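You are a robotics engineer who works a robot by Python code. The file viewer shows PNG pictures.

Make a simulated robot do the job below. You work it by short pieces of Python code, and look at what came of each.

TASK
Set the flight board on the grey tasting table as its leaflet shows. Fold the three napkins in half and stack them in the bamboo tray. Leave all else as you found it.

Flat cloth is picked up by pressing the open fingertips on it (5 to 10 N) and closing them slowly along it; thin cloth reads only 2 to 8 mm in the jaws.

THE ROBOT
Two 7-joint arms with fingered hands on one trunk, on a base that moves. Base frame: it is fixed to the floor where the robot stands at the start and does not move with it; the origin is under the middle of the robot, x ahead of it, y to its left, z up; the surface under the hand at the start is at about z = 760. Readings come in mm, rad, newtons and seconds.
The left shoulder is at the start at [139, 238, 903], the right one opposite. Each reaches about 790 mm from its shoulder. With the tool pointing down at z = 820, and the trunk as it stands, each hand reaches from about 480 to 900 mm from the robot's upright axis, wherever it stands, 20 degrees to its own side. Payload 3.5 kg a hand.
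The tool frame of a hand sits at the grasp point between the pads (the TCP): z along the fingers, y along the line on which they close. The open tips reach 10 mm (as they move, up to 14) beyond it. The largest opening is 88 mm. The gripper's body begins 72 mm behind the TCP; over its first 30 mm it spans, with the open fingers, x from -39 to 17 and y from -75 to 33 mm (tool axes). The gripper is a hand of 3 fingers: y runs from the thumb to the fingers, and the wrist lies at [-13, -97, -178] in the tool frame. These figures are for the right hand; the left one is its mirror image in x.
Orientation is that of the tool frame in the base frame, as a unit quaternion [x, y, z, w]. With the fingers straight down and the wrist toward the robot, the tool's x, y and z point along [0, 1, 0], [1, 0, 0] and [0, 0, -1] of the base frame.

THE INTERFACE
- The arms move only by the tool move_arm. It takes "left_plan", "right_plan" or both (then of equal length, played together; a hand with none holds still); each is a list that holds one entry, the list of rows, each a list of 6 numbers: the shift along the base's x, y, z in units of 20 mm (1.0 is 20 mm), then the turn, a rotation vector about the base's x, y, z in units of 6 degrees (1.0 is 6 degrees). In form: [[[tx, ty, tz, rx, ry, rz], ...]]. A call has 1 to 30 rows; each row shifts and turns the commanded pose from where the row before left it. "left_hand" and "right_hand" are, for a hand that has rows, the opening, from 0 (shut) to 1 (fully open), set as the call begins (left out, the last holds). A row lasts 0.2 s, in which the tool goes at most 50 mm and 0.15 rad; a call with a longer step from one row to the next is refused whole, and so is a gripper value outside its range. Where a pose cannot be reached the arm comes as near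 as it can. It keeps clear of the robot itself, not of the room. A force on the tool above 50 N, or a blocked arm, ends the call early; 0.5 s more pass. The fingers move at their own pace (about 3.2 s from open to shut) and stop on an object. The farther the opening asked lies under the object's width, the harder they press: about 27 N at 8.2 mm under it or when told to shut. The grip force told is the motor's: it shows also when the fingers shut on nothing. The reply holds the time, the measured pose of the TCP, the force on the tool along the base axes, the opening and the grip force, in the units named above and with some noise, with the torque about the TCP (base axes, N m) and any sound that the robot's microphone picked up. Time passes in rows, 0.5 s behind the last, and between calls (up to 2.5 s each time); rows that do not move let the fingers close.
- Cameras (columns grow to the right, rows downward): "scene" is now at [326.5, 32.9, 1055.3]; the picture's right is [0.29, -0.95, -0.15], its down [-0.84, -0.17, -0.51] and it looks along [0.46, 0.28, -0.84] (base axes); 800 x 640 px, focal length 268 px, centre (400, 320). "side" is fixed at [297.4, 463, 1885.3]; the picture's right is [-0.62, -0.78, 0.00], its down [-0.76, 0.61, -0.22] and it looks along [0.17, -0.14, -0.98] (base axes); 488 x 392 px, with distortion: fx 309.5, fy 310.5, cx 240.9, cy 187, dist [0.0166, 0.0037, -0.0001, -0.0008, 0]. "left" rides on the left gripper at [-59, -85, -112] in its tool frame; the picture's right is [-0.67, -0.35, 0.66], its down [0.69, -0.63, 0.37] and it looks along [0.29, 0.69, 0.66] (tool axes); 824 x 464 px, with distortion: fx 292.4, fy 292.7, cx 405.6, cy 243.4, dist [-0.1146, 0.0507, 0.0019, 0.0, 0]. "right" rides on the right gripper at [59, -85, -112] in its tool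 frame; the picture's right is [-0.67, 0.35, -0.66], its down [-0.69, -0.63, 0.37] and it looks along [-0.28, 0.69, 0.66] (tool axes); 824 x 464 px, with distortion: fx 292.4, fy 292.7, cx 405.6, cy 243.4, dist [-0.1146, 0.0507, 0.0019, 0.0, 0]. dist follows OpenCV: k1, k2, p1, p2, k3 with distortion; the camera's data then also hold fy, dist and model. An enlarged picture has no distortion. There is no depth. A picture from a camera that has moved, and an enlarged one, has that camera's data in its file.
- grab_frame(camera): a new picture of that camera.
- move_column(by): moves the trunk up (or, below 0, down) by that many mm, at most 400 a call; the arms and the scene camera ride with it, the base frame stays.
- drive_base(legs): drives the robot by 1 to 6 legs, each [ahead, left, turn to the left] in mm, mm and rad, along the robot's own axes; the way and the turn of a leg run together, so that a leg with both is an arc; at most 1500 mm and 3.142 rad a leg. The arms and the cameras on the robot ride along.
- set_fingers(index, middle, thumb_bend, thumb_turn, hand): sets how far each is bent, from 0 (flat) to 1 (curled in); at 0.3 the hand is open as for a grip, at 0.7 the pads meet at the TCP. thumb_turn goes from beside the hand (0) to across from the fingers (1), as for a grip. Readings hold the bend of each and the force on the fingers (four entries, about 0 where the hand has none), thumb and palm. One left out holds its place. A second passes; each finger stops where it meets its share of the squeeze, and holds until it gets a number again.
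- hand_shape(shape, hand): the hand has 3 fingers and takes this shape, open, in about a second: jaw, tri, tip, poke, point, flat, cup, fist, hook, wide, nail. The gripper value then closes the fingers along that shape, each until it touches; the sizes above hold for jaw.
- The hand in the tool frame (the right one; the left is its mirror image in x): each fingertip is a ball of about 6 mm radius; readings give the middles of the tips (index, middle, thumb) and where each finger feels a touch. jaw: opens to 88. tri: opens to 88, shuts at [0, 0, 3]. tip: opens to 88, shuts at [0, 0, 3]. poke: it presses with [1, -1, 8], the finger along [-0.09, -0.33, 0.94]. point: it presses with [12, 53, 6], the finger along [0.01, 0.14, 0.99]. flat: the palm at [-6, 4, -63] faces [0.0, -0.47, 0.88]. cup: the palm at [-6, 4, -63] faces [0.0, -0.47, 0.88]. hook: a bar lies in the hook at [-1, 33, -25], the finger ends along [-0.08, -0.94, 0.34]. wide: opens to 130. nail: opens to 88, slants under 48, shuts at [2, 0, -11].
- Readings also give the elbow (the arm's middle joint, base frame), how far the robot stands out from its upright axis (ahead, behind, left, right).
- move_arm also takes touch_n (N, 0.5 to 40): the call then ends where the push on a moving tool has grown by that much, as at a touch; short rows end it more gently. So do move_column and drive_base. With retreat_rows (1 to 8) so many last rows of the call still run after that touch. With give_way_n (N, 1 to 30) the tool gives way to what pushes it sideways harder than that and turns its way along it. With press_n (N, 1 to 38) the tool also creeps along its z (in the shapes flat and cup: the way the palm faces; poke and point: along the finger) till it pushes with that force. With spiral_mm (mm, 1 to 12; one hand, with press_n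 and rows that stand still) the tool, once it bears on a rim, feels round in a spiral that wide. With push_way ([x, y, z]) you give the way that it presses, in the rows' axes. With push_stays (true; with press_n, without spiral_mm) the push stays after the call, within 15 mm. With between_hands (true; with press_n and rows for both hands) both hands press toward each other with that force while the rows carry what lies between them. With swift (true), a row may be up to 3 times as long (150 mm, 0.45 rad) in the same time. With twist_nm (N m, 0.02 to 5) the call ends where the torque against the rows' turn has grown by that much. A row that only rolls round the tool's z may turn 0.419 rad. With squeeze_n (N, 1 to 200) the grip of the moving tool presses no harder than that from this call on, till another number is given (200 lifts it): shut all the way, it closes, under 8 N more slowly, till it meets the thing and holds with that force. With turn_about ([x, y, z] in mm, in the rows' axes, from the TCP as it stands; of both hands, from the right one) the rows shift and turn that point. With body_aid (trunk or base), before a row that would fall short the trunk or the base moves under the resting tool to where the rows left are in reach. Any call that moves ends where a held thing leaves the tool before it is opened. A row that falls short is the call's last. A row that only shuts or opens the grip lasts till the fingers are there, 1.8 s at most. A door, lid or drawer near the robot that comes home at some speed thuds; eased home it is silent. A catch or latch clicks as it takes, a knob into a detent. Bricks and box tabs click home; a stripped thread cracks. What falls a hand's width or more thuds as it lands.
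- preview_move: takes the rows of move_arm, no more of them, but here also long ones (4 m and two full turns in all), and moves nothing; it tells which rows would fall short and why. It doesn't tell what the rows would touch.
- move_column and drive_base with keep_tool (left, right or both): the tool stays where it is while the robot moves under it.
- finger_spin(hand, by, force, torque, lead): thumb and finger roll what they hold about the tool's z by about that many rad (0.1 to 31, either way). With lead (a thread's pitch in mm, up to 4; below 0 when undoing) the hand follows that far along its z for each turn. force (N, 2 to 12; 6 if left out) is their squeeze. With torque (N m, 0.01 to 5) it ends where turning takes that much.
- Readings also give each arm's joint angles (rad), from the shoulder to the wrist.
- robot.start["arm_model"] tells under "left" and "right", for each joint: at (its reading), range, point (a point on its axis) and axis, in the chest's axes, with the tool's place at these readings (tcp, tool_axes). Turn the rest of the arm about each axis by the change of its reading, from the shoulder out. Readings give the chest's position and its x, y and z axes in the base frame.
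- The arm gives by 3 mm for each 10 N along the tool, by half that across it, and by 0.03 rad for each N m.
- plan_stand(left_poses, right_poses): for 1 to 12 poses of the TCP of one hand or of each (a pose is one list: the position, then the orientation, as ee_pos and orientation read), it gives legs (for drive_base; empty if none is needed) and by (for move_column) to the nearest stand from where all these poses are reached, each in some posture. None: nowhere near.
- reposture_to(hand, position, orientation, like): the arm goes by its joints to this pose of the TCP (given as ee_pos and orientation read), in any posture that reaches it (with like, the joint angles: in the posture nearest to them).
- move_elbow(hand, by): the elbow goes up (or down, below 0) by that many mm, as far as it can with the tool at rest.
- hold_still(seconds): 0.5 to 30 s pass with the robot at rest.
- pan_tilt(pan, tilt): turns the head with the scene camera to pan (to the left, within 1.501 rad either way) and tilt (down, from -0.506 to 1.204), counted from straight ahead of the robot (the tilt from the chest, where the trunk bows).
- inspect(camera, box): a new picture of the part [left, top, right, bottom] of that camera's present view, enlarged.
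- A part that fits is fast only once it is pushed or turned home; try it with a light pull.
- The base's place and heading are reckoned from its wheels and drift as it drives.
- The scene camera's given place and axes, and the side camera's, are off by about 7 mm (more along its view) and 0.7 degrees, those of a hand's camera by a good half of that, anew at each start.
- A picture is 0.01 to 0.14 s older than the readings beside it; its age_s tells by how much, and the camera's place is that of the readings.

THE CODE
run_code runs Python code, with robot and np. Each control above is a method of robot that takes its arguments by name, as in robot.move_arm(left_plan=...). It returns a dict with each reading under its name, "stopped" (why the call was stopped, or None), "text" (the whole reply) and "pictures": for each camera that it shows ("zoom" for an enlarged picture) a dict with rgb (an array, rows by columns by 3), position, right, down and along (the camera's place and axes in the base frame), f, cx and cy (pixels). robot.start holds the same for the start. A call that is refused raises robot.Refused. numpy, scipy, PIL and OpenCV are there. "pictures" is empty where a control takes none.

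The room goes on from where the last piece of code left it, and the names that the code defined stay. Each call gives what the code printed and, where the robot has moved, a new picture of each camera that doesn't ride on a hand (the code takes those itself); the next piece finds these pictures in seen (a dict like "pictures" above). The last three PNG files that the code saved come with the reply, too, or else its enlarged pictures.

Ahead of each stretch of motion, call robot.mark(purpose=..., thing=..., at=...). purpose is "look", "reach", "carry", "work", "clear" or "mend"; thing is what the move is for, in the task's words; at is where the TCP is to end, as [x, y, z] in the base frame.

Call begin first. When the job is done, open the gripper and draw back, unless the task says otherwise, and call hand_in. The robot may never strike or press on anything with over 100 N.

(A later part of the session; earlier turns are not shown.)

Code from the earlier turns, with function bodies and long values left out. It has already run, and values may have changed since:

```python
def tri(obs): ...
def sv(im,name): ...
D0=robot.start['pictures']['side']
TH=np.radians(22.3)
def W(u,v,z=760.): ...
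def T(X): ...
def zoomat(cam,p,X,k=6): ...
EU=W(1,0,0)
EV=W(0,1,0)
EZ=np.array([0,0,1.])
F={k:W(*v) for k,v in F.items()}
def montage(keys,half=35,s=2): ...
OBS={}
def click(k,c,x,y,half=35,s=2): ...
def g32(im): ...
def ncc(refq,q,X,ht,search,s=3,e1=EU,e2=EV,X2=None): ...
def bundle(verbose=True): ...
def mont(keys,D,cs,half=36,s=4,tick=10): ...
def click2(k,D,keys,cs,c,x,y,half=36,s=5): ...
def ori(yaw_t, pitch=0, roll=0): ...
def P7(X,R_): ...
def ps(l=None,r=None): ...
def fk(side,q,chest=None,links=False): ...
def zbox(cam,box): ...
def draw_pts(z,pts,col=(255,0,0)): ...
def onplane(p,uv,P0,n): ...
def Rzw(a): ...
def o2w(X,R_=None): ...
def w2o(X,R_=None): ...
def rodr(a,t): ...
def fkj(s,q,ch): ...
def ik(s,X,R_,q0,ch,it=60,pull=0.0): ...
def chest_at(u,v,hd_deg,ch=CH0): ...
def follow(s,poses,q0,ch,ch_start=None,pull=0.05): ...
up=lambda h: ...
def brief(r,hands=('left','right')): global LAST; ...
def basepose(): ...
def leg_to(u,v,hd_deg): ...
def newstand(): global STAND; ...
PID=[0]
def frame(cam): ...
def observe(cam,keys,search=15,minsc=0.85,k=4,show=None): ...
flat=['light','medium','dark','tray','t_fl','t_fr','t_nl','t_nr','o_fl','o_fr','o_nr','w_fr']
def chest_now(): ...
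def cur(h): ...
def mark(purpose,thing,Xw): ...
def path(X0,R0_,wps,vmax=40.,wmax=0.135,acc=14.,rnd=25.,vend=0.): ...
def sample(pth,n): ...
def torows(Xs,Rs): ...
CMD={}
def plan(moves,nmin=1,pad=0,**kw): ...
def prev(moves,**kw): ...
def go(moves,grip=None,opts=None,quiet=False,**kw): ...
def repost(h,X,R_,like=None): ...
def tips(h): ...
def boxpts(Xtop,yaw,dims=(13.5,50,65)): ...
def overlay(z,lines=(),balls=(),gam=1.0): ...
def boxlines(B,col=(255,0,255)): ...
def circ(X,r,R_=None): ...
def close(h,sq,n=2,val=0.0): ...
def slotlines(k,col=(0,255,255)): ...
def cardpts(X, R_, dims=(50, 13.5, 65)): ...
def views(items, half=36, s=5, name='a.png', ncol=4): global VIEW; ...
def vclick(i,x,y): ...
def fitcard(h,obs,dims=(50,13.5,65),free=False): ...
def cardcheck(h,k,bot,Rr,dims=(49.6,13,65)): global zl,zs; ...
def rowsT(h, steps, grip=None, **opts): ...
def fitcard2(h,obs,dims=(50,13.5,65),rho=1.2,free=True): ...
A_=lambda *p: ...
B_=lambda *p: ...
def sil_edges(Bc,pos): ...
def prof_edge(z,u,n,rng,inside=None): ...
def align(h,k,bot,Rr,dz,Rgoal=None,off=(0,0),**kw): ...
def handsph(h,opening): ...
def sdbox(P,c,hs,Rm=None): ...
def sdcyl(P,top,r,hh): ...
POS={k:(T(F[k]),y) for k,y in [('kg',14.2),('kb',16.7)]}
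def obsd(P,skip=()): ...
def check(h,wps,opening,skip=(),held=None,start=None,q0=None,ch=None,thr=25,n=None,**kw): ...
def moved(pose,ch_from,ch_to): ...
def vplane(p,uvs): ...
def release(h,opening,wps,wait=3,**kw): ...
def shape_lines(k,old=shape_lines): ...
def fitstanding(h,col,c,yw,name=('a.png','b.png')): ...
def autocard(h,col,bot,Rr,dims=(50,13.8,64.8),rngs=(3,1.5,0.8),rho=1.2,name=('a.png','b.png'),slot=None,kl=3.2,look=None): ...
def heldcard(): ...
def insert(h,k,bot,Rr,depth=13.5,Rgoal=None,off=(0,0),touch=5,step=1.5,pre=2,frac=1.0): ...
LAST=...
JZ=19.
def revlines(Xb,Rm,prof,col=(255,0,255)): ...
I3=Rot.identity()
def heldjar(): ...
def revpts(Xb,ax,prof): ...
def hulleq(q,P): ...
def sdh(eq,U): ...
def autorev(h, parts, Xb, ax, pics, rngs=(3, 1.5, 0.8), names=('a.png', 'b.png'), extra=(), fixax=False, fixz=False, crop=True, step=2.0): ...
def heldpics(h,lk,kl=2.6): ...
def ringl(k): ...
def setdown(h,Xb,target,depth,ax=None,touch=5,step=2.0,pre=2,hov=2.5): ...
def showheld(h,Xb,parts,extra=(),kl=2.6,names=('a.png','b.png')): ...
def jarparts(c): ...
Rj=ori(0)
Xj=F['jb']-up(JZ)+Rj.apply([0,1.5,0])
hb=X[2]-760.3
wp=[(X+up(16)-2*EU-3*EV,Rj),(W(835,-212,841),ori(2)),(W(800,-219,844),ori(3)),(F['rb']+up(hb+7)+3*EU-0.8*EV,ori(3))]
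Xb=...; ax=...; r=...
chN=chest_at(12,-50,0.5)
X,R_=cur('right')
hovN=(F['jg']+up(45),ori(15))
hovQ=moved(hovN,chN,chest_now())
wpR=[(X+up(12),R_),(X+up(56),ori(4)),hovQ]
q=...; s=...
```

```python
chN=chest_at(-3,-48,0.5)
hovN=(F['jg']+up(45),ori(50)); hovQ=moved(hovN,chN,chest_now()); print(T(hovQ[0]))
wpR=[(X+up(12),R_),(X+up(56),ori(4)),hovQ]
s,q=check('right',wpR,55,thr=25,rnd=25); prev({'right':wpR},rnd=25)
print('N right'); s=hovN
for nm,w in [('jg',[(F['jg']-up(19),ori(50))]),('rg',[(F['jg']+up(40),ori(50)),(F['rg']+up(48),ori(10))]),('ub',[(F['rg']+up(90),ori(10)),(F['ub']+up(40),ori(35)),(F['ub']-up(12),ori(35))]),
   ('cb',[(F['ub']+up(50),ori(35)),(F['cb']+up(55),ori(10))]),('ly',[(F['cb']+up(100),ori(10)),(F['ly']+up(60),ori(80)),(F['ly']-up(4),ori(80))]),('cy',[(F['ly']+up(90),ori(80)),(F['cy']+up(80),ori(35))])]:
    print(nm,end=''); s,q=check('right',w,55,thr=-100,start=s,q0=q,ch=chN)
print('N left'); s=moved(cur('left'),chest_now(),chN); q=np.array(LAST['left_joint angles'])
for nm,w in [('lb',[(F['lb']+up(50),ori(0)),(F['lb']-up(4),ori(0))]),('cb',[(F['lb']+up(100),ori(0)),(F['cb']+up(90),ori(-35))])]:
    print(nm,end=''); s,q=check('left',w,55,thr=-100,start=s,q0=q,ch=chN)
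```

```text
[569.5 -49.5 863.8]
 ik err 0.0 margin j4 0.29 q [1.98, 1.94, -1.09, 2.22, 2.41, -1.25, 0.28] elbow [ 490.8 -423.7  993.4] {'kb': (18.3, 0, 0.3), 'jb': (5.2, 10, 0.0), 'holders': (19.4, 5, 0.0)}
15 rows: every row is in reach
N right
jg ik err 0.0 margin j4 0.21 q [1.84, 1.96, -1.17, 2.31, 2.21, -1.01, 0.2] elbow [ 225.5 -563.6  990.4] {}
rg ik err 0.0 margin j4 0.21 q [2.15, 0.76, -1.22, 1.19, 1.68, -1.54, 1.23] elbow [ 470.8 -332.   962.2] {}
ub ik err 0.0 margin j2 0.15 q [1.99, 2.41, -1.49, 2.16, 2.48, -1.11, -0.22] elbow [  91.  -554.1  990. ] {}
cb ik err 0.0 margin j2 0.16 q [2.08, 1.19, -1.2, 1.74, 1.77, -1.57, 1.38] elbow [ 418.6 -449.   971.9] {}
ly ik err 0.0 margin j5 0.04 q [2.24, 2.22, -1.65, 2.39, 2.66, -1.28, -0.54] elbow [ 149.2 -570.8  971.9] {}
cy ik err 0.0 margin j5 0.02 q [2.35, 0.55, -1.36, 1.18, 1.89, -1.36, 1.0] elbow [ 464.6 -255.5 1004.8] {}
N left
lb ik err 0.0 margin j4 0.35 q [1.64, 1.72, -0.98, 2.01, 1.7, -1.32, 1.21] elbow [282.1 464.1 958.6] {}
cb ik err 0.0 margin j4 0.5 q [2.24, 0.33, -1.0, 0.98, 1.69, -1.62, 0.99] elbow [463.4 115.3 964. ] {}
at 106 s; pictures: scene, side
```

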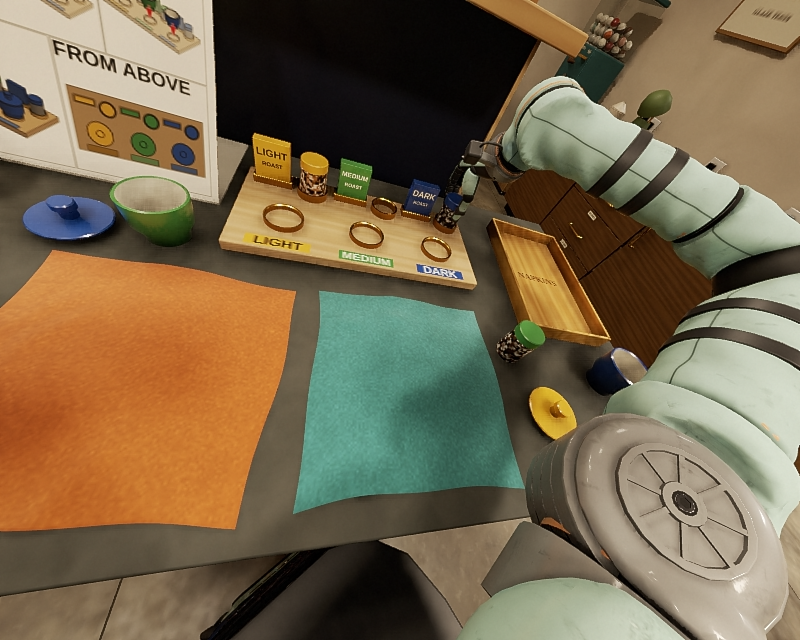

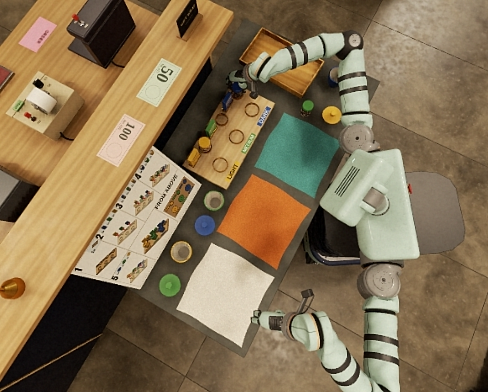

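```python
mark('reach','green bean jar',F['jg']-up(19))
r=release('right',58,wpR,wait=4,rnd=25)
if not r['stopped']:
    r=robot.drive_base(legs=[leg_to(-3,-48,0.5)]); newstand(); CMD.clear(); brief(r); print(T(basepose()[0]),np.degrees(basepose()[1]-TH))
    r=robot.pan_tilt(pan=0.0,tilt=0.548); LAST=r
    S9=observe('scene',flat,k=4); R9=observe('right',flat,k=3); L9=observe('left',flat,k=3)
    sv(np.zeros((8,8,3),np.uint8),'a.png')
```

```text
t 111.7 stopped: None {}
  right [569.4 -50.  863.3] yaw 82.4 z [-0.001, -0.002, -1.0] F [ 0.5 -0.3  1.4] w 60.5 gf 0.1 ff [0.0, 0.0, 0.1, 0.0, 0.0, 0.1] q [1.94, 1.94, -1.04, 2.23, 2.41, -1.24, 0.29]
t 113.6 stopped: None {}
  left [516.  246.2 929.9] yaw -0.1 z [-0.007, 0.003, -1.0] F [-0.5  0.7 -0.6] w 37.9 gf 0.1 ff [0.1, 0.1, 0.0, 0.0, 0.0, 0.0] q [2.01, 1.83, -0.84, 2.16, 2.25, -1.85, 1.48]
  right [ 490.9 -290.8  864. ] yaw 50.0 z [0.0, 0.0, -1.0] F [1.1 0.5 1. ] w 60.5 gf 0.1 ff [0.0, 0.0, 0.0, 0.1, 0.0, 0.1] q [1.94, 1.94, -1.04, 2.23, 2.41, -1.24, 0.29]
[ -2.  -46.5   0. ] 0.30753837997062394
scene light 0.98 [1.2, -5.0]; medium 0.98 [0.4, -5.0]; dark 0.99 [-0.6, -4.9]; tray 0.24 [-15.0, 10.5] X; t_fl 0.99 [0.8, -4.6]; t_fr 1.00 [-1.0, -4.5]; t_nl 0.94 [1.0, -2.8]; t_nr 0.95 [-0.9, -2.8]; o_fl 1.00 [2.7, -4.8]; o_fr 1.00 [1.0, -4.5]; o_nr 0.97 [1.3, -2.5]; w_fr 1.00 [3.1, -4.7]
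right light 0.93 [1.4, -7.5]; medium 0.96 [0.6, -7.2]; dark 0.36 [-0.4, 1.5] X; tray 0.95 [-1.5, -8.2]; t_fl 0.95 [1.0, -6.9]; t_fr 0.97 [-1.0, -6.6]; o_fr 0.92 [1.2, -7.3]
left light 0.99 [1.4, -4.7]; medium 0.97 [0.5, -4.8]; t_fl 0.97 [0.8, -4.5]; o_fl 0.97 [2.6, -4.5]; o_fr 0.99 [0.9, -4.4]; w_fr 0.91 [-15.0, -5.4]
at 115 s; pictures: scene, side, a.png
```

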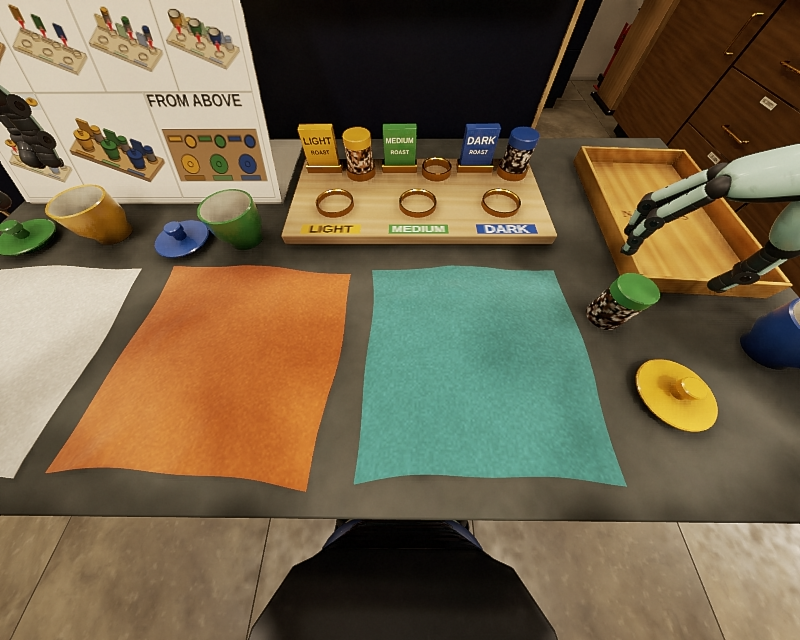

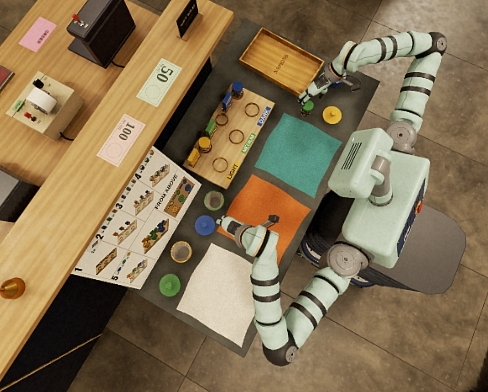

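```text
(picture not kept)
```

```python
del OBS['w_fr',f'left{PID[0]}']
bundle()
for k in ['jg','rg','cg','ug']: print(k,T(F[k]))
X,R_=cur('right'); print(T(X))
pics=heldpics('right',F['jg']-up(25),2)
Xb,ax=autorev('right',jarparts('g'),F['jg']-up(60),EZ,pics,rngs=(4,2,1),fixax=True,fixz=True)
```

```text
side [0.08, 0.06, -0.11] [ 3.7 -0.   0.1]
scene [0.41, 0.41, 0.02] [-0.5  3.1  0.5]
left [0.07, -0.2, -0.1] [-0.6 -2.8  4.9]
right [-0.07, -0.27, 0.27] [ 0.4 -0.  -1.2]
stand 1 [0.7 0.4] -0.22
stand 2 [ 1.4 -0. ] -0.27
stand 3 [ 2.  -0.8] -0.38
stand 4 [ 0.7 -0.1] -0.01
rms 0.28 []
jg [ 496.5 -287.6  820.1]
rg [759.7 -93.2 792.5]
cg [677.2 -60.8 788.8]
ug [624.1 194.3 818.7]
[ 492.8 -286.5  863.6]
bottom [496.88, -288.24, 760.8] axis [-0.017, 0.008, 1.0] inl [('right', 0, 29, 35, -0.31), ('right', 1, 28, 43, -0.08), ('scene', 0, 37, 45, 0.17), ('scene', 1, 39, 62, 0.09)]
at 115 s; pictures: a.png, b.png
```

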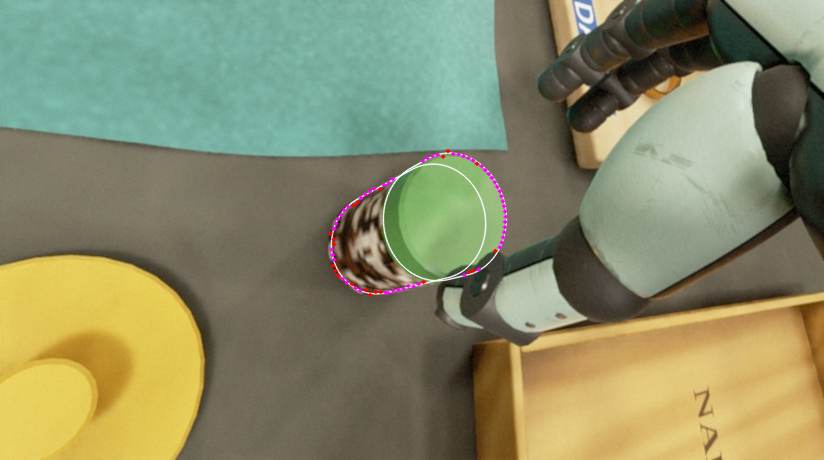

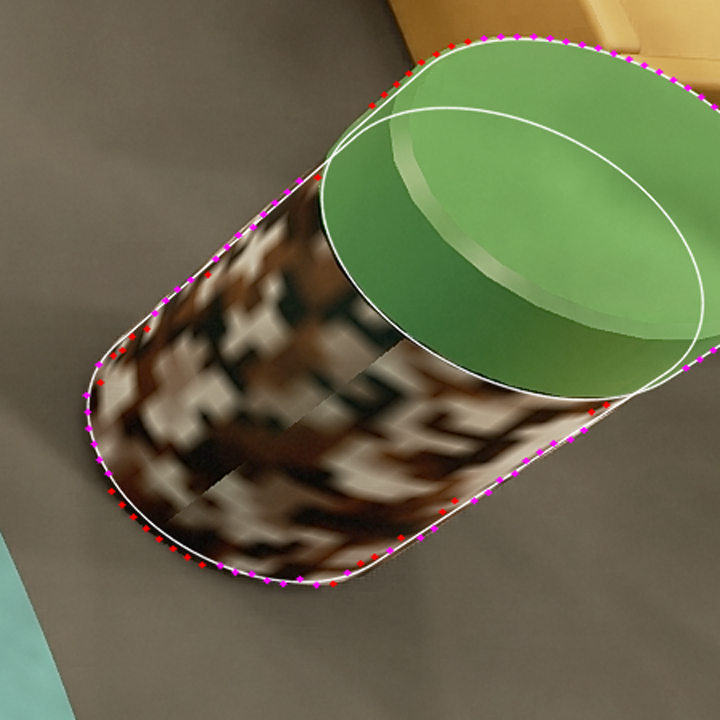

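```python
Rj=ori(50); Xj=W(496.5,-288,801)+Rj.apply([0,1.5,0])
r=go({'right':[(Xj+up(35),Rj),(Xj,Rj)]},vmax=16,acc=7,rnd=15)
r=close('right',10); print(r['right_fingertips'])
CMD['right']=None; X,R_=cur('right'); hb=X[2]-760.3
wp=[(X+up(50),Rj),(W(690,-115,855),ori(18)),(F['rg']+up(hb+8)+1.5*EU,ori(8))]
check('right',wp,40,skip=['jg'],held=heldjar(),vmax=34,acc=10,rnd=30,thr=22); prev({'right':wp},vmax=34,acc=10,rnd=30)
def fitring(k,pics,names=()):
    ro,hh=(23.7,11.7) if k[0]=='r' else (28.1,7.8)
    Xr,_=autorev(None,[([(ro,0),(ro,hh)],None)],F[k]-up(hh),EZ,pics,rngs=(2,1,0.7),names=names,fixax=True,fixz=True,step=1.5)
    print('  ring offset',np.round(T(Xr+up(hh)-F[k]),2).tolist()); return Xr+up(hh)
if 25<r['right_gripper_width']<40:
    mark('carry','green bean jar',F['rg']+up(27))
    r=go({'right':wp},vmax=34,acc=10,rnd=30,pad=1)
    X,R_=cur('right'); pics=heldpics('right',X-up(18)-3*EU)
    Xr=fitring('rg',pics,('c.png',))
    Xb,ax=autorev('right',jarparts('g'),X+R_.apply([0,-1.5,hb]),EZ,pics,rngs=(4,2,1),extra=ringl('rg')); print('bottom-ring',T(Xb-Xr))
```

```text
t 116.7 stopped: None {}
  right [ 497.1 -286.7  800.8] yaw 50.1 z [-0.002, -0.003, -1.0] F [1.7 1.5 1.7] w 60.5 gf 0.1 ff [0.1, 0.0, 0.0, 0.0, 0.1, 0.0] q [1.8, 1.95, -1.12, 2.31, 2.2, -1.01, 0.22]
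  >> ["right joints allow a turn about the tool's z of: [1.571, -0.873]"]
t 118.7 stopped: None {}
  right [ 497.  -286.6  801. ] yaw 50.1 z [-0.001, -0.002, -1.0] F [1.5 1.5 1.6] w 32.1 gf 6.9 ff [3.6, 2.9, 0.0, 0.1, 6.8, 0.0] q [1.8, 1.95, -1.12, 2.31, 2.2, -1.01, 0.22]
[[4.4, 19.9, 2.7], [-9.4, 19.2, 2.9], [-0.2, -27.0, 2.6]]
 ik err 0.0 margin j4 0.22 q [2.15, 0.74, -1.2, 1.15, 1.67, -1.57, 1.25] elbow [ 470.3 -325.5  959.4] {'held>table': (-1.5, 5, 0.0), 'held>board': (17.7, 2, 1.0), 'kg': (20.5, 1, 0.9), 'held>kg': (15.6, 3, 1.0), 'kb': (19.7, 5, 0.83), 'held>kb': (17.0, 7, 0.9), 'held>holders': (7.2, 2, 1.0)}
15 rows: every row is in reach
t 122.8 stopped: None {}
  right [761.6 -93.7 840.8] yaw 7.8 z [0.004, -0.005, -1.0] F [1.1 0.1 0.2] w 32.3 gf 9.6 ff [5.3, 4.3, 0.0, 0.0, 9.5, 0.1] q [2.18, 0.76, -1.28, 1.16, 1.7, -1.51, 1.25]
  >> ["right joints allow a turn about the tool's z of: [1.047, -1.047]"]
bottom [759.58, -92.94, 780.29] axis [0.003, 0.003, 1.0] inl [('right', 0, 69, 95, -0.03), ('scene', 0, 73, 87, 0.05)]
  ring offset [-0.12, 0.26, -0.55]
bottom [758.61, -92.77, 800.87] axis [-0.005, -0.013, 1.0] inl [('right', 0, 16, 19, -0.03), ('right', 1, 24, 42, 0.15), ('scene', 0, 23, 29, 0.18), ('scene', 1, 46, 68, -0.08)]
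bottom-ring [-1.   0.2  8.9]
at 123 s; pictures: scene, side, c.png, a.png, b.png
```

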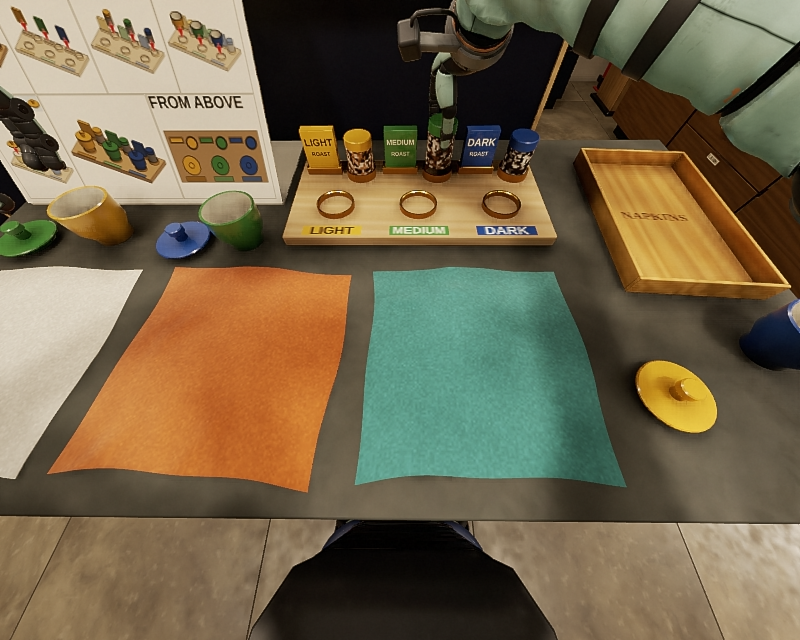

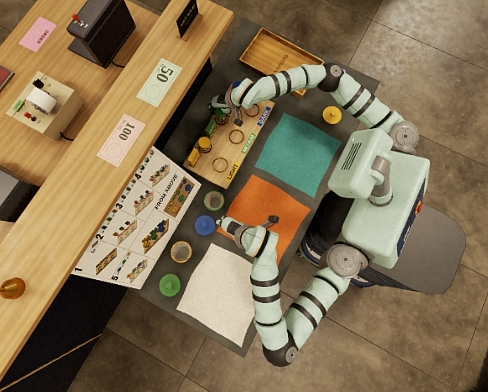

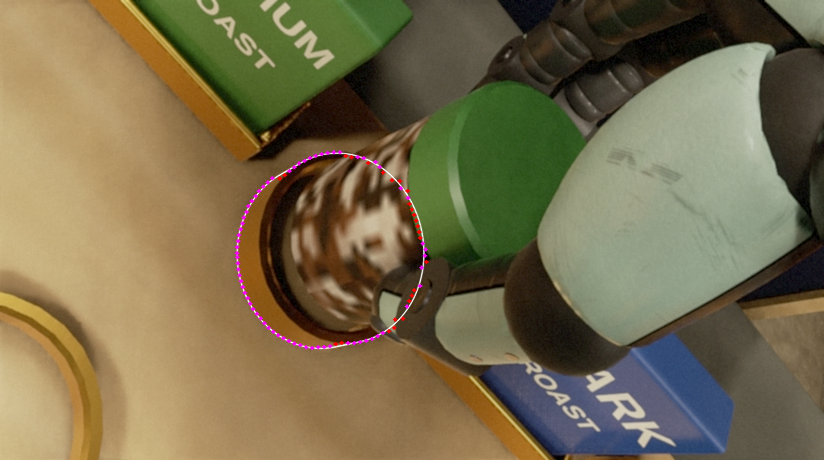

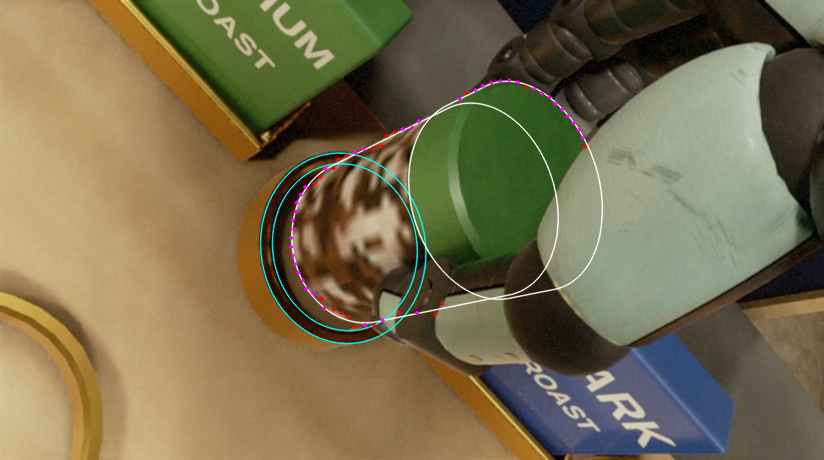

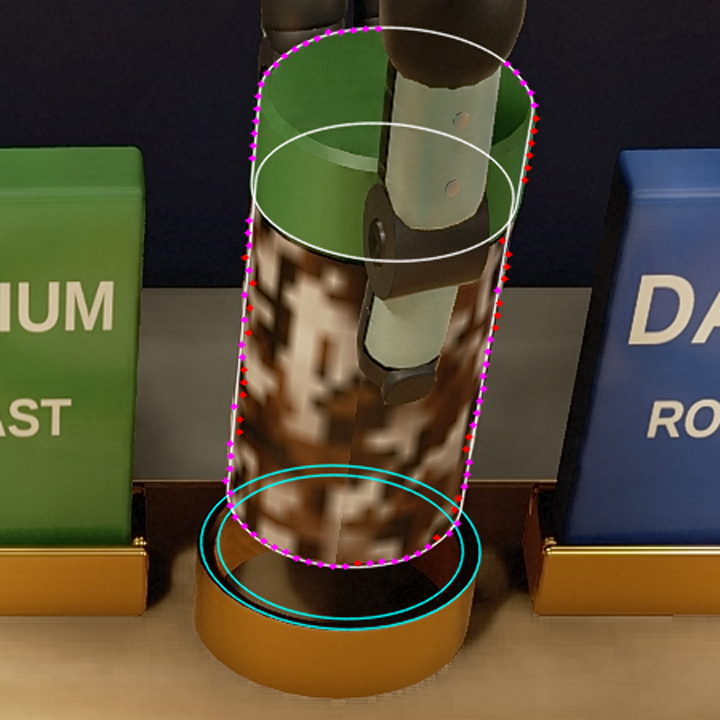

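```python
Xb2=setdown('right',Xb,Xr,14.5,pre=2)
showheld('right',F['rg']-up(12.2),jarparts('g'),names=('a.png',))
CUP=[(23.5,0),(23.5,9),(33.3,34),(35,58)]
Sx=frame('scene'); Lx=frame('left')
sv(overlay(zoomat('scene',Sx,F['ug']-up(30),6),revlines(F['ug']-up(58.3),I3,CUP),[],0.7),'b.png')
sv(overlay(zoomat('left',Lx,F['ug']-up(30),2.5),revlines(F['ug']-up(58.3),I3,CUP),[],0.7),'c.png')
```

```text
t 125.8 stopped: stopped in row 11 (right hand): the force on the tool changed by as much as was asked; the commanded pose now lies on the row's line, as far along as the tool got {}
  right [762.4 -93.7 820.5] yaw 7.9 z [0.002, -0.006, -1.0] F [2.2 0.8 2.9] w 31.5 gf 9.7 ff [4.9, 5.1, 0.1, 0.0, 9.7, 0.0] q [2.15, 0.76, -1.29, 1.18, 1.66, -1.48, 1.26]
  bottom-rim [ -0.3   0.1 -11.4]
at 126 s; pictures: scene, side, a.png, b.png, c.png
```

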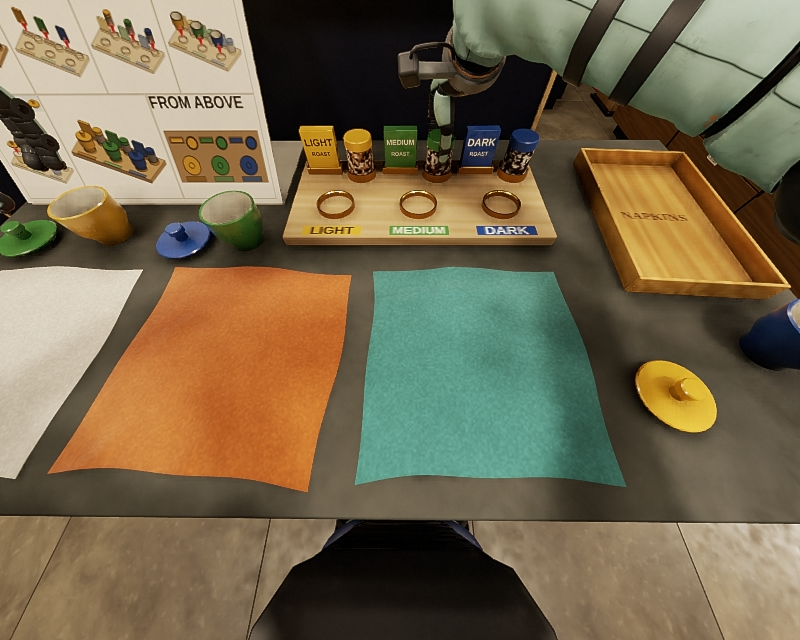

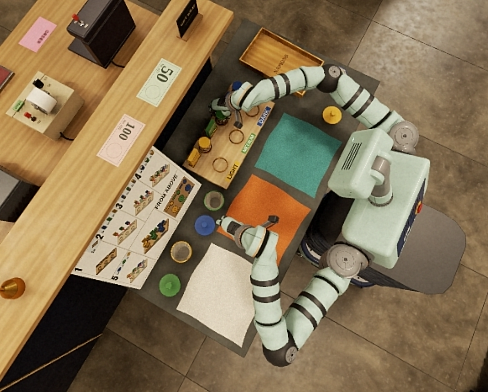

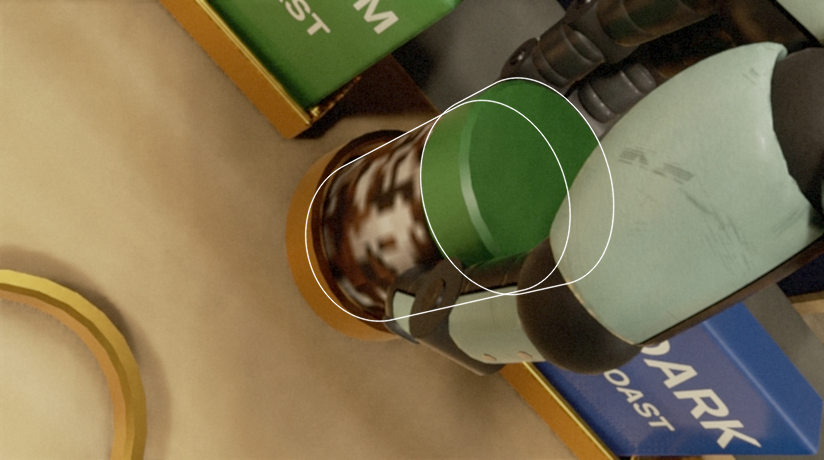

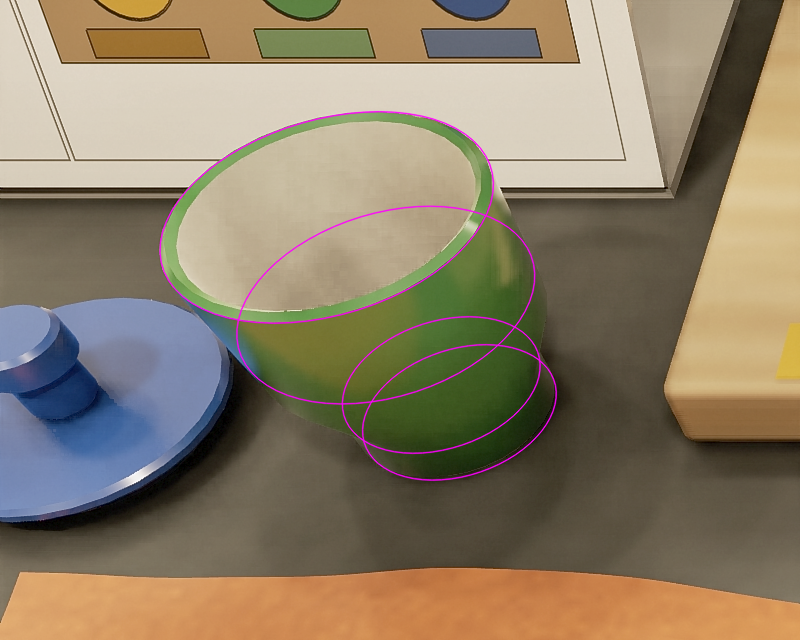

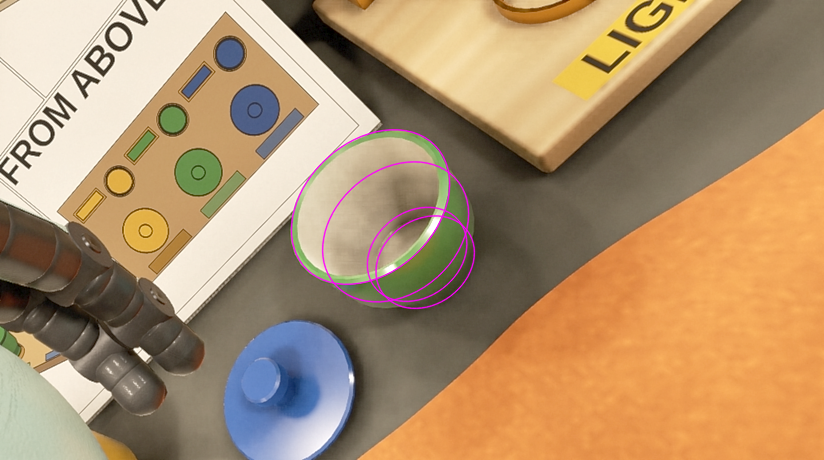

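```python
POS['jg']=(T(F['rg'])+up(48),0)
for k in ['uy','ug','ub','ly','lg','lb']: POS[k]=(T(F[k]),0)
def go2(moves,waits=None,grips=None,opts=None,dry=False,**kw):
    rows={}
    for h,w in moves.items():
        rr,_=plan({h:w},**kw); rows[h]=[[0.]*6]*((waits or {}).get(h,0))+rr[h]
    n=max(len(v) for v in rows.values())
    for h,w in moves.items():
        if len(rows[h])<n:
            k=(waits or {}).get(h,0); rr,_=plan({h:w},nmin=n-k,**kw); rows[h]=[[0.]*6]*k+rr[h]
    if dry:
        o=robot.preview_move(**{h+'_plan':[rows[h][:30]] for h in rows}); print(n,'rows:',o['text'].split('\n')[0] if 'every row' in o['text'] else o['text']); return
    for i in range(0,n,30):
        a={h+'_plan':[rows[h][i:i+30]] for h in rows}
        for h,g in (grips or {}).items(): a[h+'_hand']=float(g/88)
        r=robot.move_arm(**a,**(opts or {}))
        if r['stopped']: break
    for h in moves: CMD[h]=None if r['stopped'] else (np.array(moves[h][-1][0],float),moves[h][-1][1])
    brief(r,tuple(moves)); return r
X,R_=cur('right'); CMD.clear()
wR=[(X+up(12)-2*EU,R_),(X+up(56)-2*EU,ori(8)),(W(640,-230,890),ori(20)),(F['ub']+up(36),ori(35))]
wL=[(F['ug']+up(60)-15*EU,ori(0)),(F['ug']+up(28),ori(0))]
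check('right',wR,lambda t:min(88,58+150*t),thr=25); check('left',wL,88,thr=25)
go2({'right':wR,'left':wL},waits={'right':4},dry=True)
mark('reach','green cup',F['ug']-up(13))
r=go2({'right':wR,'left':wL},waits={'right':4},grips={'right':88,'left':88})
def cupparts(c): return [([(24,10),(30.3,22),(33.3,34),(35,57),(34.3,58)],None),([(23,0),(23.6,0.6),(23.6,10)],None)]
XbG,_=autorev('left',cupparts('g'),F['ug']-up(58.3),EZ,heldpics('left',F['ug']-up(25),1.7),rngs=(4,2,1),fixax=True,fixz=True,names=('a.png',))
XbB,_=autorev('right',cupparts('b'),F['ub']-up(58.3),EZ,heldpics('right',F['ub']-up(25),1.7)+[zoomat('side',D0,F['ub']-up(25),6)],rngs=(4,2,1),fixax=True,fixz=True,names=('b.png',))
```

```text
ik err 0.0 margin j2 0.17 q [1.98, 2.39, -1.33, 2.08, 2.59, -1.28, -0.12] elbow [  94.8 -553.8  995.4] {'kb': (24.6, 5, 0.24), 'jg': (5.4, 10, 0.0), 'holders': (20.3, 10, 0.0)}
 ik err 0.0 margin j4 0.35 q [1.88, 1.44, -0.97, 1.96, 1.82, -1.71, 1.51] elbow [350.  424.8 958.8] {'ug': (22.3, 0, 1.0)}
20 rows: every row is in reach
t 130.8 stopped: None {}
  right [ 453.1 -457.5  853.8] yaw 35.1 z [-0.0, 0.003, -1.0] F [ 2.8 -0.1 -0.1] w 81.1 gf 0.0 ff [0.0, 0.1, 0.1, 0.1, 0.0, 0.0] q [1.95, 2.4, -1.31, 2.09, 2.6, -1.25, -0.13]
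  left [623.9 194.  847.1] yaw -0.1 z [0.002, 0.001, -1.0] F [-0.1  0.6 -0.1] w 81.3 gf 0.0 ff [0.1, 0.0, 0.0, 0.0, 0.2, 0.1] q [1.85, 1.44, -0.93, 1.96, 1.82, -1.73, 1.5]
bottom [623.94, 194.29, 761.21] axis [0.001, 0.004, 1.0] inl [('left', 0, 54, 90, 0.13), ('left', 1, 12, 13, -0.0), ('scene', 0, 70, 95, 0.03), ('scene', 1, 33, 33, 0.0)]
bottom [453.28, -456.94, 760.97] axis [0.001, 0.001, 1.0] inl [('right', 0, 64, 97, -0.02), ('right', 1, 0, 12, 0.84), ('scene', 0, 30, 36, 0.12), ('scene', 1, 24, 42, -0.23), ('side', 0, 46, 95, 0.27), ('side', 1, 18, 27, 0.03)]
at 137 s; pictures: scene, side, a.png, b.png
```

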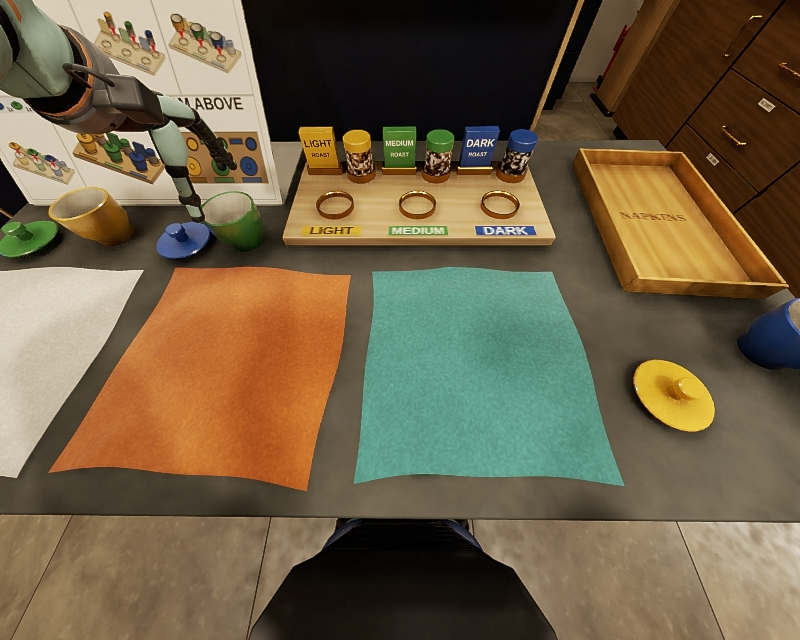

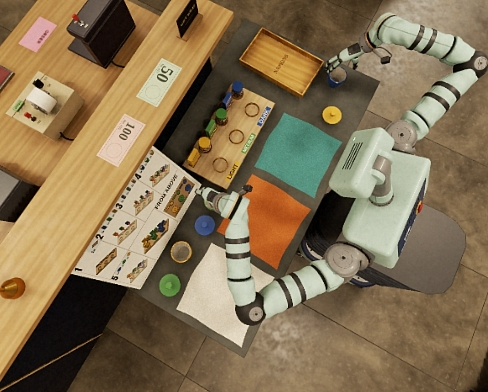

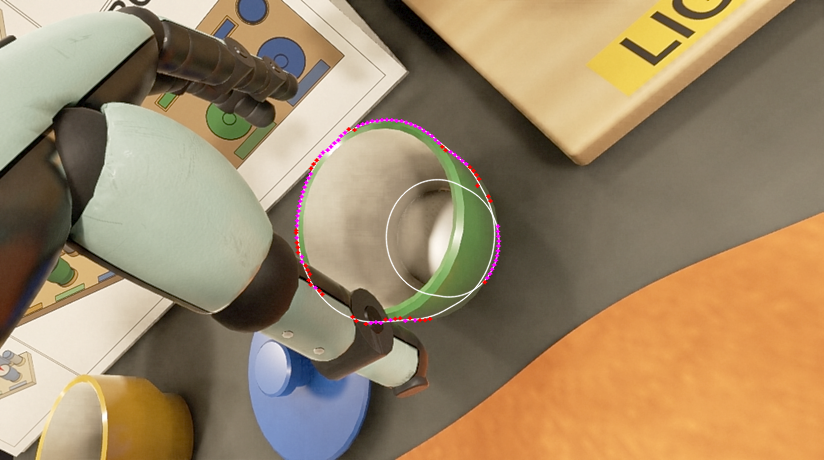

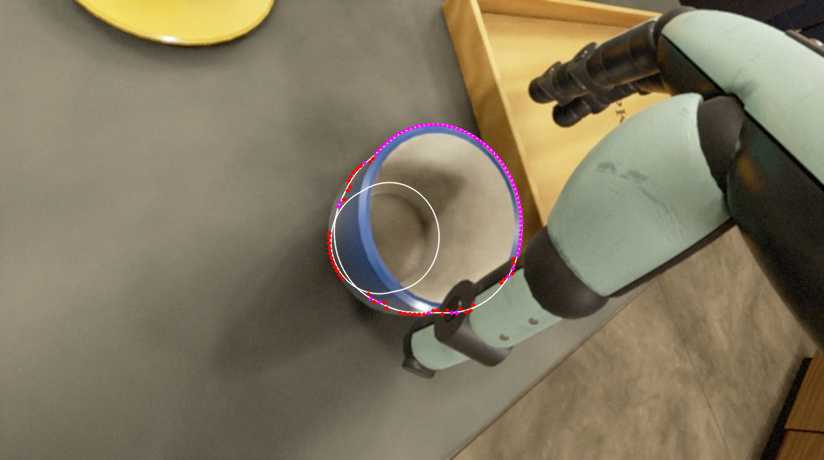

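```python
print(LAST['left_fingertips'],LAST['right_fingertips'])
CMD.clear()
def midoff(h):
    t=np.array(LAST[h+'_fingertips']); return (t[:2,1].mean()+t[2,1])/2
RL=ori(0); RR=ori(35)
XL=np.r_[XbG[:2],806.5]-RL.apply([0,midoff('left'),0]); XR=np.r_[XbB[:2],806.5]-RR.apply([0,midoff('right'),0])
r=go2({'left':[(XL+up(24),RL),(XL,RL)],'right':[(XR+up(24),RR),(XR,RR)]},vmax=14,acc=6,rnd=8)
def closeb(hs,sq,n=2):
    a={}
    for h in hs: a[h+'_plan']=[[[0.]*6]*n]; a[h+'_hand']=0.0
    r=robot.move_arm(**a,squeeze_n=sq); brief(r,tuple(hs)); 
    for h in hs: print('  ',r[h+'_fingertips'])
    return r
if not r['stopped']: r=closeb(['left','right'],10)
showheld('left',XbG,cupparts('g'),kl=1.7,names=('a.png',)); showheld('right',XbB,cupparts('b'),kl=1.7,names=('b.png',))
```

```text
[[-5.4, 48.7, 2.7], [9.2, 49.0, 3.1], [-0.4, -51.2, 0.4]] [[5.0, 47.8, 2.9], [-9.7, 49.8, 2.8], [-0.2, -51.5, 0.8]]
t 140.3 stopped: None {}
  left [625.  194.3 806.4] yaw 0.3 z [0.002, 0.001, -1.0] F [-0.  -0.5  1.5] w 81.3 gf 0.0 ff [0.1, 0.0, 0.1, 0.0, 0.0, 0.0] q [1.76, 1.44, -0.95, 2.0, 1.7, -1.64, 1.52]
  right [ 455.  -456.1  806.4] yaw 35.1 z [-0.0, 0.003, -1.0] F [ 0.3  0.1 -0.5] w 81.1 gf 0.1 ff [0.1, 0.0, 0.0, 0.1, 0.1, 0.0] q [1.93, 2.4, -1.45, 2.15, 2.49, -1.07, -0.24]
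t 142.7 stopped: None {}
  left [625.  194.2 806.8] yaw 0.3 z [0.002, 0.001, -1.0] F [-0.5 -0.6  1.8] w 62.9 gf 10.2 ff [5.9, 3.3, 0.1, 0.1, 9.1, 0.0] q [1.76, 1.44, -0.95, 2.0, 1.7, -1.64, 1.52]
  right [ 455.  -456.2  806.6] yaw 35.0 z [-0.0, 0.003, -1.0] F [ 0.5  0.4 -0.3] w 67.8 gf 9.6 ff [2.4, 5.2, 0.0, 0.0, 7.6, 0.0] q [1.93, 2.4, -1.45, 2.15, 2.49, -1.07, -0.24]
   [[-4.4, 36.9, 5.2], [9.2, 36.4, 2.0], [-0.6, -37.4, 2.2]]
   [[4.8, 41.2, 4.5], [-9.1, 35.8, 2.8], [-0.5, -37.4, 2.9]]
at 143 s; pictures: scene, side, a.png, b.png
```

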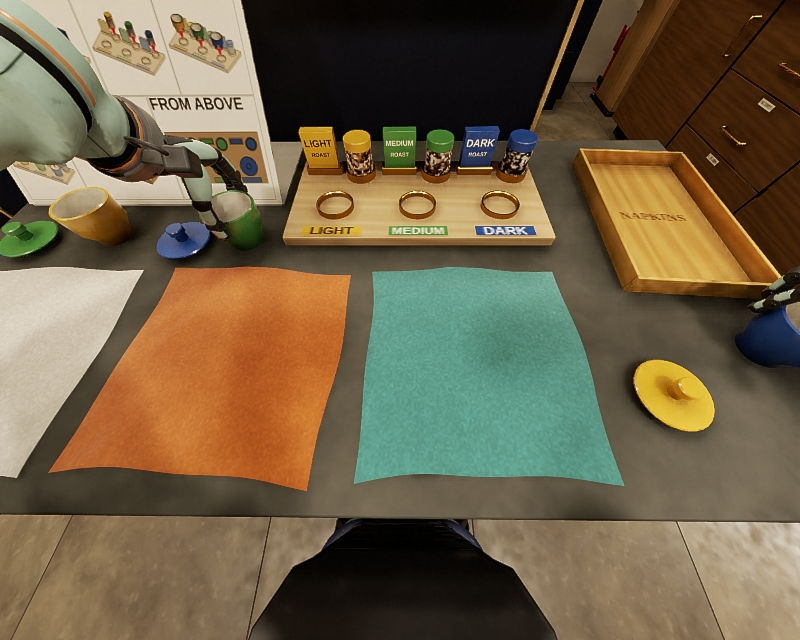

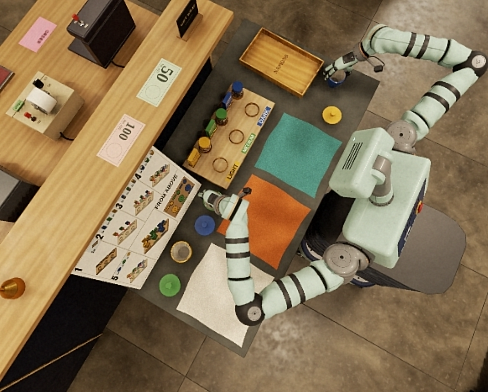

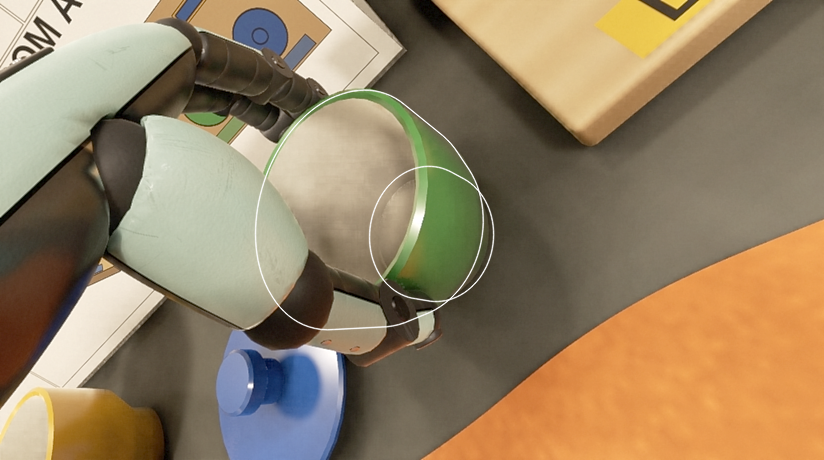

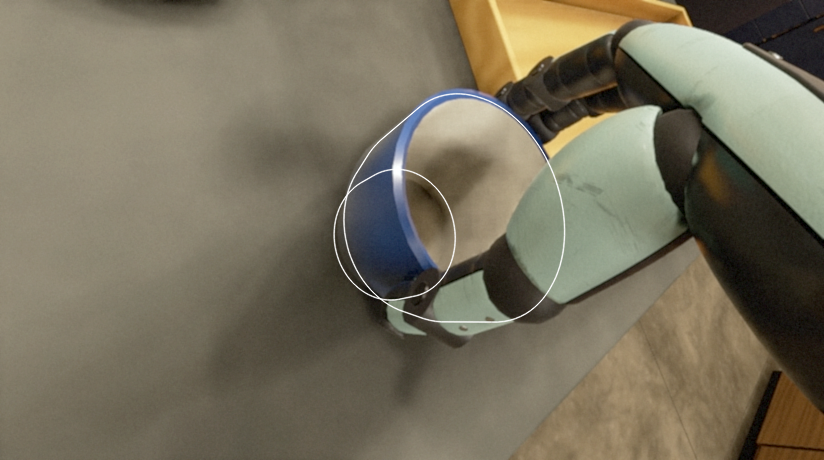

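```python
def heldcup(hb=46):
    a=np.arange(10)*np.pi/5
    P=[[28*np.cos(t),28*np.sin(t),hb-51] for t in a]+[[24*np.cos(t),24*np.sin(t),hb-25] for t in a]+[[17*np.cos(t),17*np.sin(t),hb-7] for t in a]
    return np.array(P),np.array([7.]*10+[8.]*10+[7.]*10)
def carrycup(h,ring,wp,hb,c,name):
    mark('carry',name,F[ring]+up(hb-8))
    r=go({h:wp},vmax=34,acc=9,rnd=30,pad=1)
    X,R_=cur(h); pics=heldpics(h,X-up(20),2)
    Xr=fitring(ring,pics,('c.png',))
    Xb,ax=autorev(h,cupparts(c),X+R_.apply([0,0,hb]),EZ,pics,rngs=(4,2,1),extra=ringl(ring)); print('bottom-ring',T(Xb-Xr))
    return Xb,ax,Xr
CMD['right']=None; X,R_=cur('right'); hb=X[2]-760.8
wp=[(X+up(52),R_),(W(650,-215,858),ori(16)),(F['cb']+up(hb+8),ori(12))]
check('right',wp,70,skip=['ub'],held=heldcup(),vmax=34,acc=9,rnd=30,thr=22); prev({'right':wp},vmax=34,acc=9,rnd=30)
Xb,ax,Xr=carrycup('right','cb',wp,hb,'b','blue cup')
```

```text
ik err 0.0 margin j2 0.17 q [2.07, 1.19, -1.19, 1.72, 1.77, -1.55, 1.32] elbow [ 416.9 -449.5  969.3] {'held>table': (-0.4, 26, 0.0), 'held>board': (14.6, 20, 1.0), 'held>holders': (7.8, 20, 1.0)}
16 rows: every row is in reach
t 147.1 stopped: None {}
  right [ 678.2 -186.1  842.4] yaw 12.2 z [0.001, -0.002, -1.0] F [ 0.9 -0.   0.1] w 69.7 gf 10.3 ff [3.7, 4.9, 0.0, 0.0, 8.0, 0.1] q [2.06, 1.19, -1.17, 1.73, 1.76, -1.56, 1.32]
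  >> ["right joints allow a turn about the tool's z of: [1.745, -1.745]"]
bottom [678.41, -185.54, 780.88] axis [0.001, 0.001, 1.0] inl [('right', 0, 58, 85, 0.01), ('scene', 0, 76, 85, -0.02)]
  ring offset [-0.22, 0.24, -0.09]
Traceback (most recent call last):
  File "code89", line 11, in carrycup
    Xb,ax=autorev(h,cupparts(c),X+R_.apply([0,0,hb]),EZ,pics,rngs=(4,2,1),extra=ringl(ring)); print('bottom-ring',T(Xb-Xr))
          ~~~~~~~^^^^^^^^^^^^^^^^^^^^^^^^^^^^^^^^^^^^^^^^^^^^^^^^^^^^^^^^^^^^^^^^^^^^^^^^^^^
  File "code75", line 40, in autorev
    s=least_squares(res,x,loss='cauchy',f_scale=1.5,diff_step=None,x_scale=1,jac='2-point'); x=s.x
  File "code75", line 38, in res
    eq,_=hulleq(qs[ip],revpts(Xb,a,parts[k][0])); out[ii]=sdh(eq,np.array([data[i][2] for i in ii]))/data[ii[0]][3]/0.25
         ~~~~~~^^^^^^^^^^^^^^^^^^^^^^^^^^^^^^^^^
  File "code75", line 12, in hulleq
    u=proj(q,P); H=ConvexHull(u); return H.equations,u[H.vertices]
                   ~~~~~~~~~~^^^
scipy.spatial._qhull.QhullError: QH6421 qhull internal error (qh_maxsimplex): qh.MAXwidth required for qh_maxsimplex.  Used to estimate determinate

While executing:  | qhull i Qt
Options selected for Qhull 2020.2.r 2020/08/31:
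  run-id 41387058  incidence  Qtriangulate  _pre-merge  _zero-centrum
  _max-width  0  Error-roundoff 8.6e-12  _one-merge 4.3e-11
  _near-inside 2.1e-10  Visible-distance 1.7e-11  U-max-coplanar 1.7e-11
  Width-outside 3.4e-11  _wide-facet 1e-10  _maxoutside 5.1e-11

A Qhull internal error has occurred.  Please send the input and output to
qhull_bug@qhull.org. If you can duplicate the error with logging ('T4z'), please
include the log file.
at 147 s; pictures: scene, side, c.png
```

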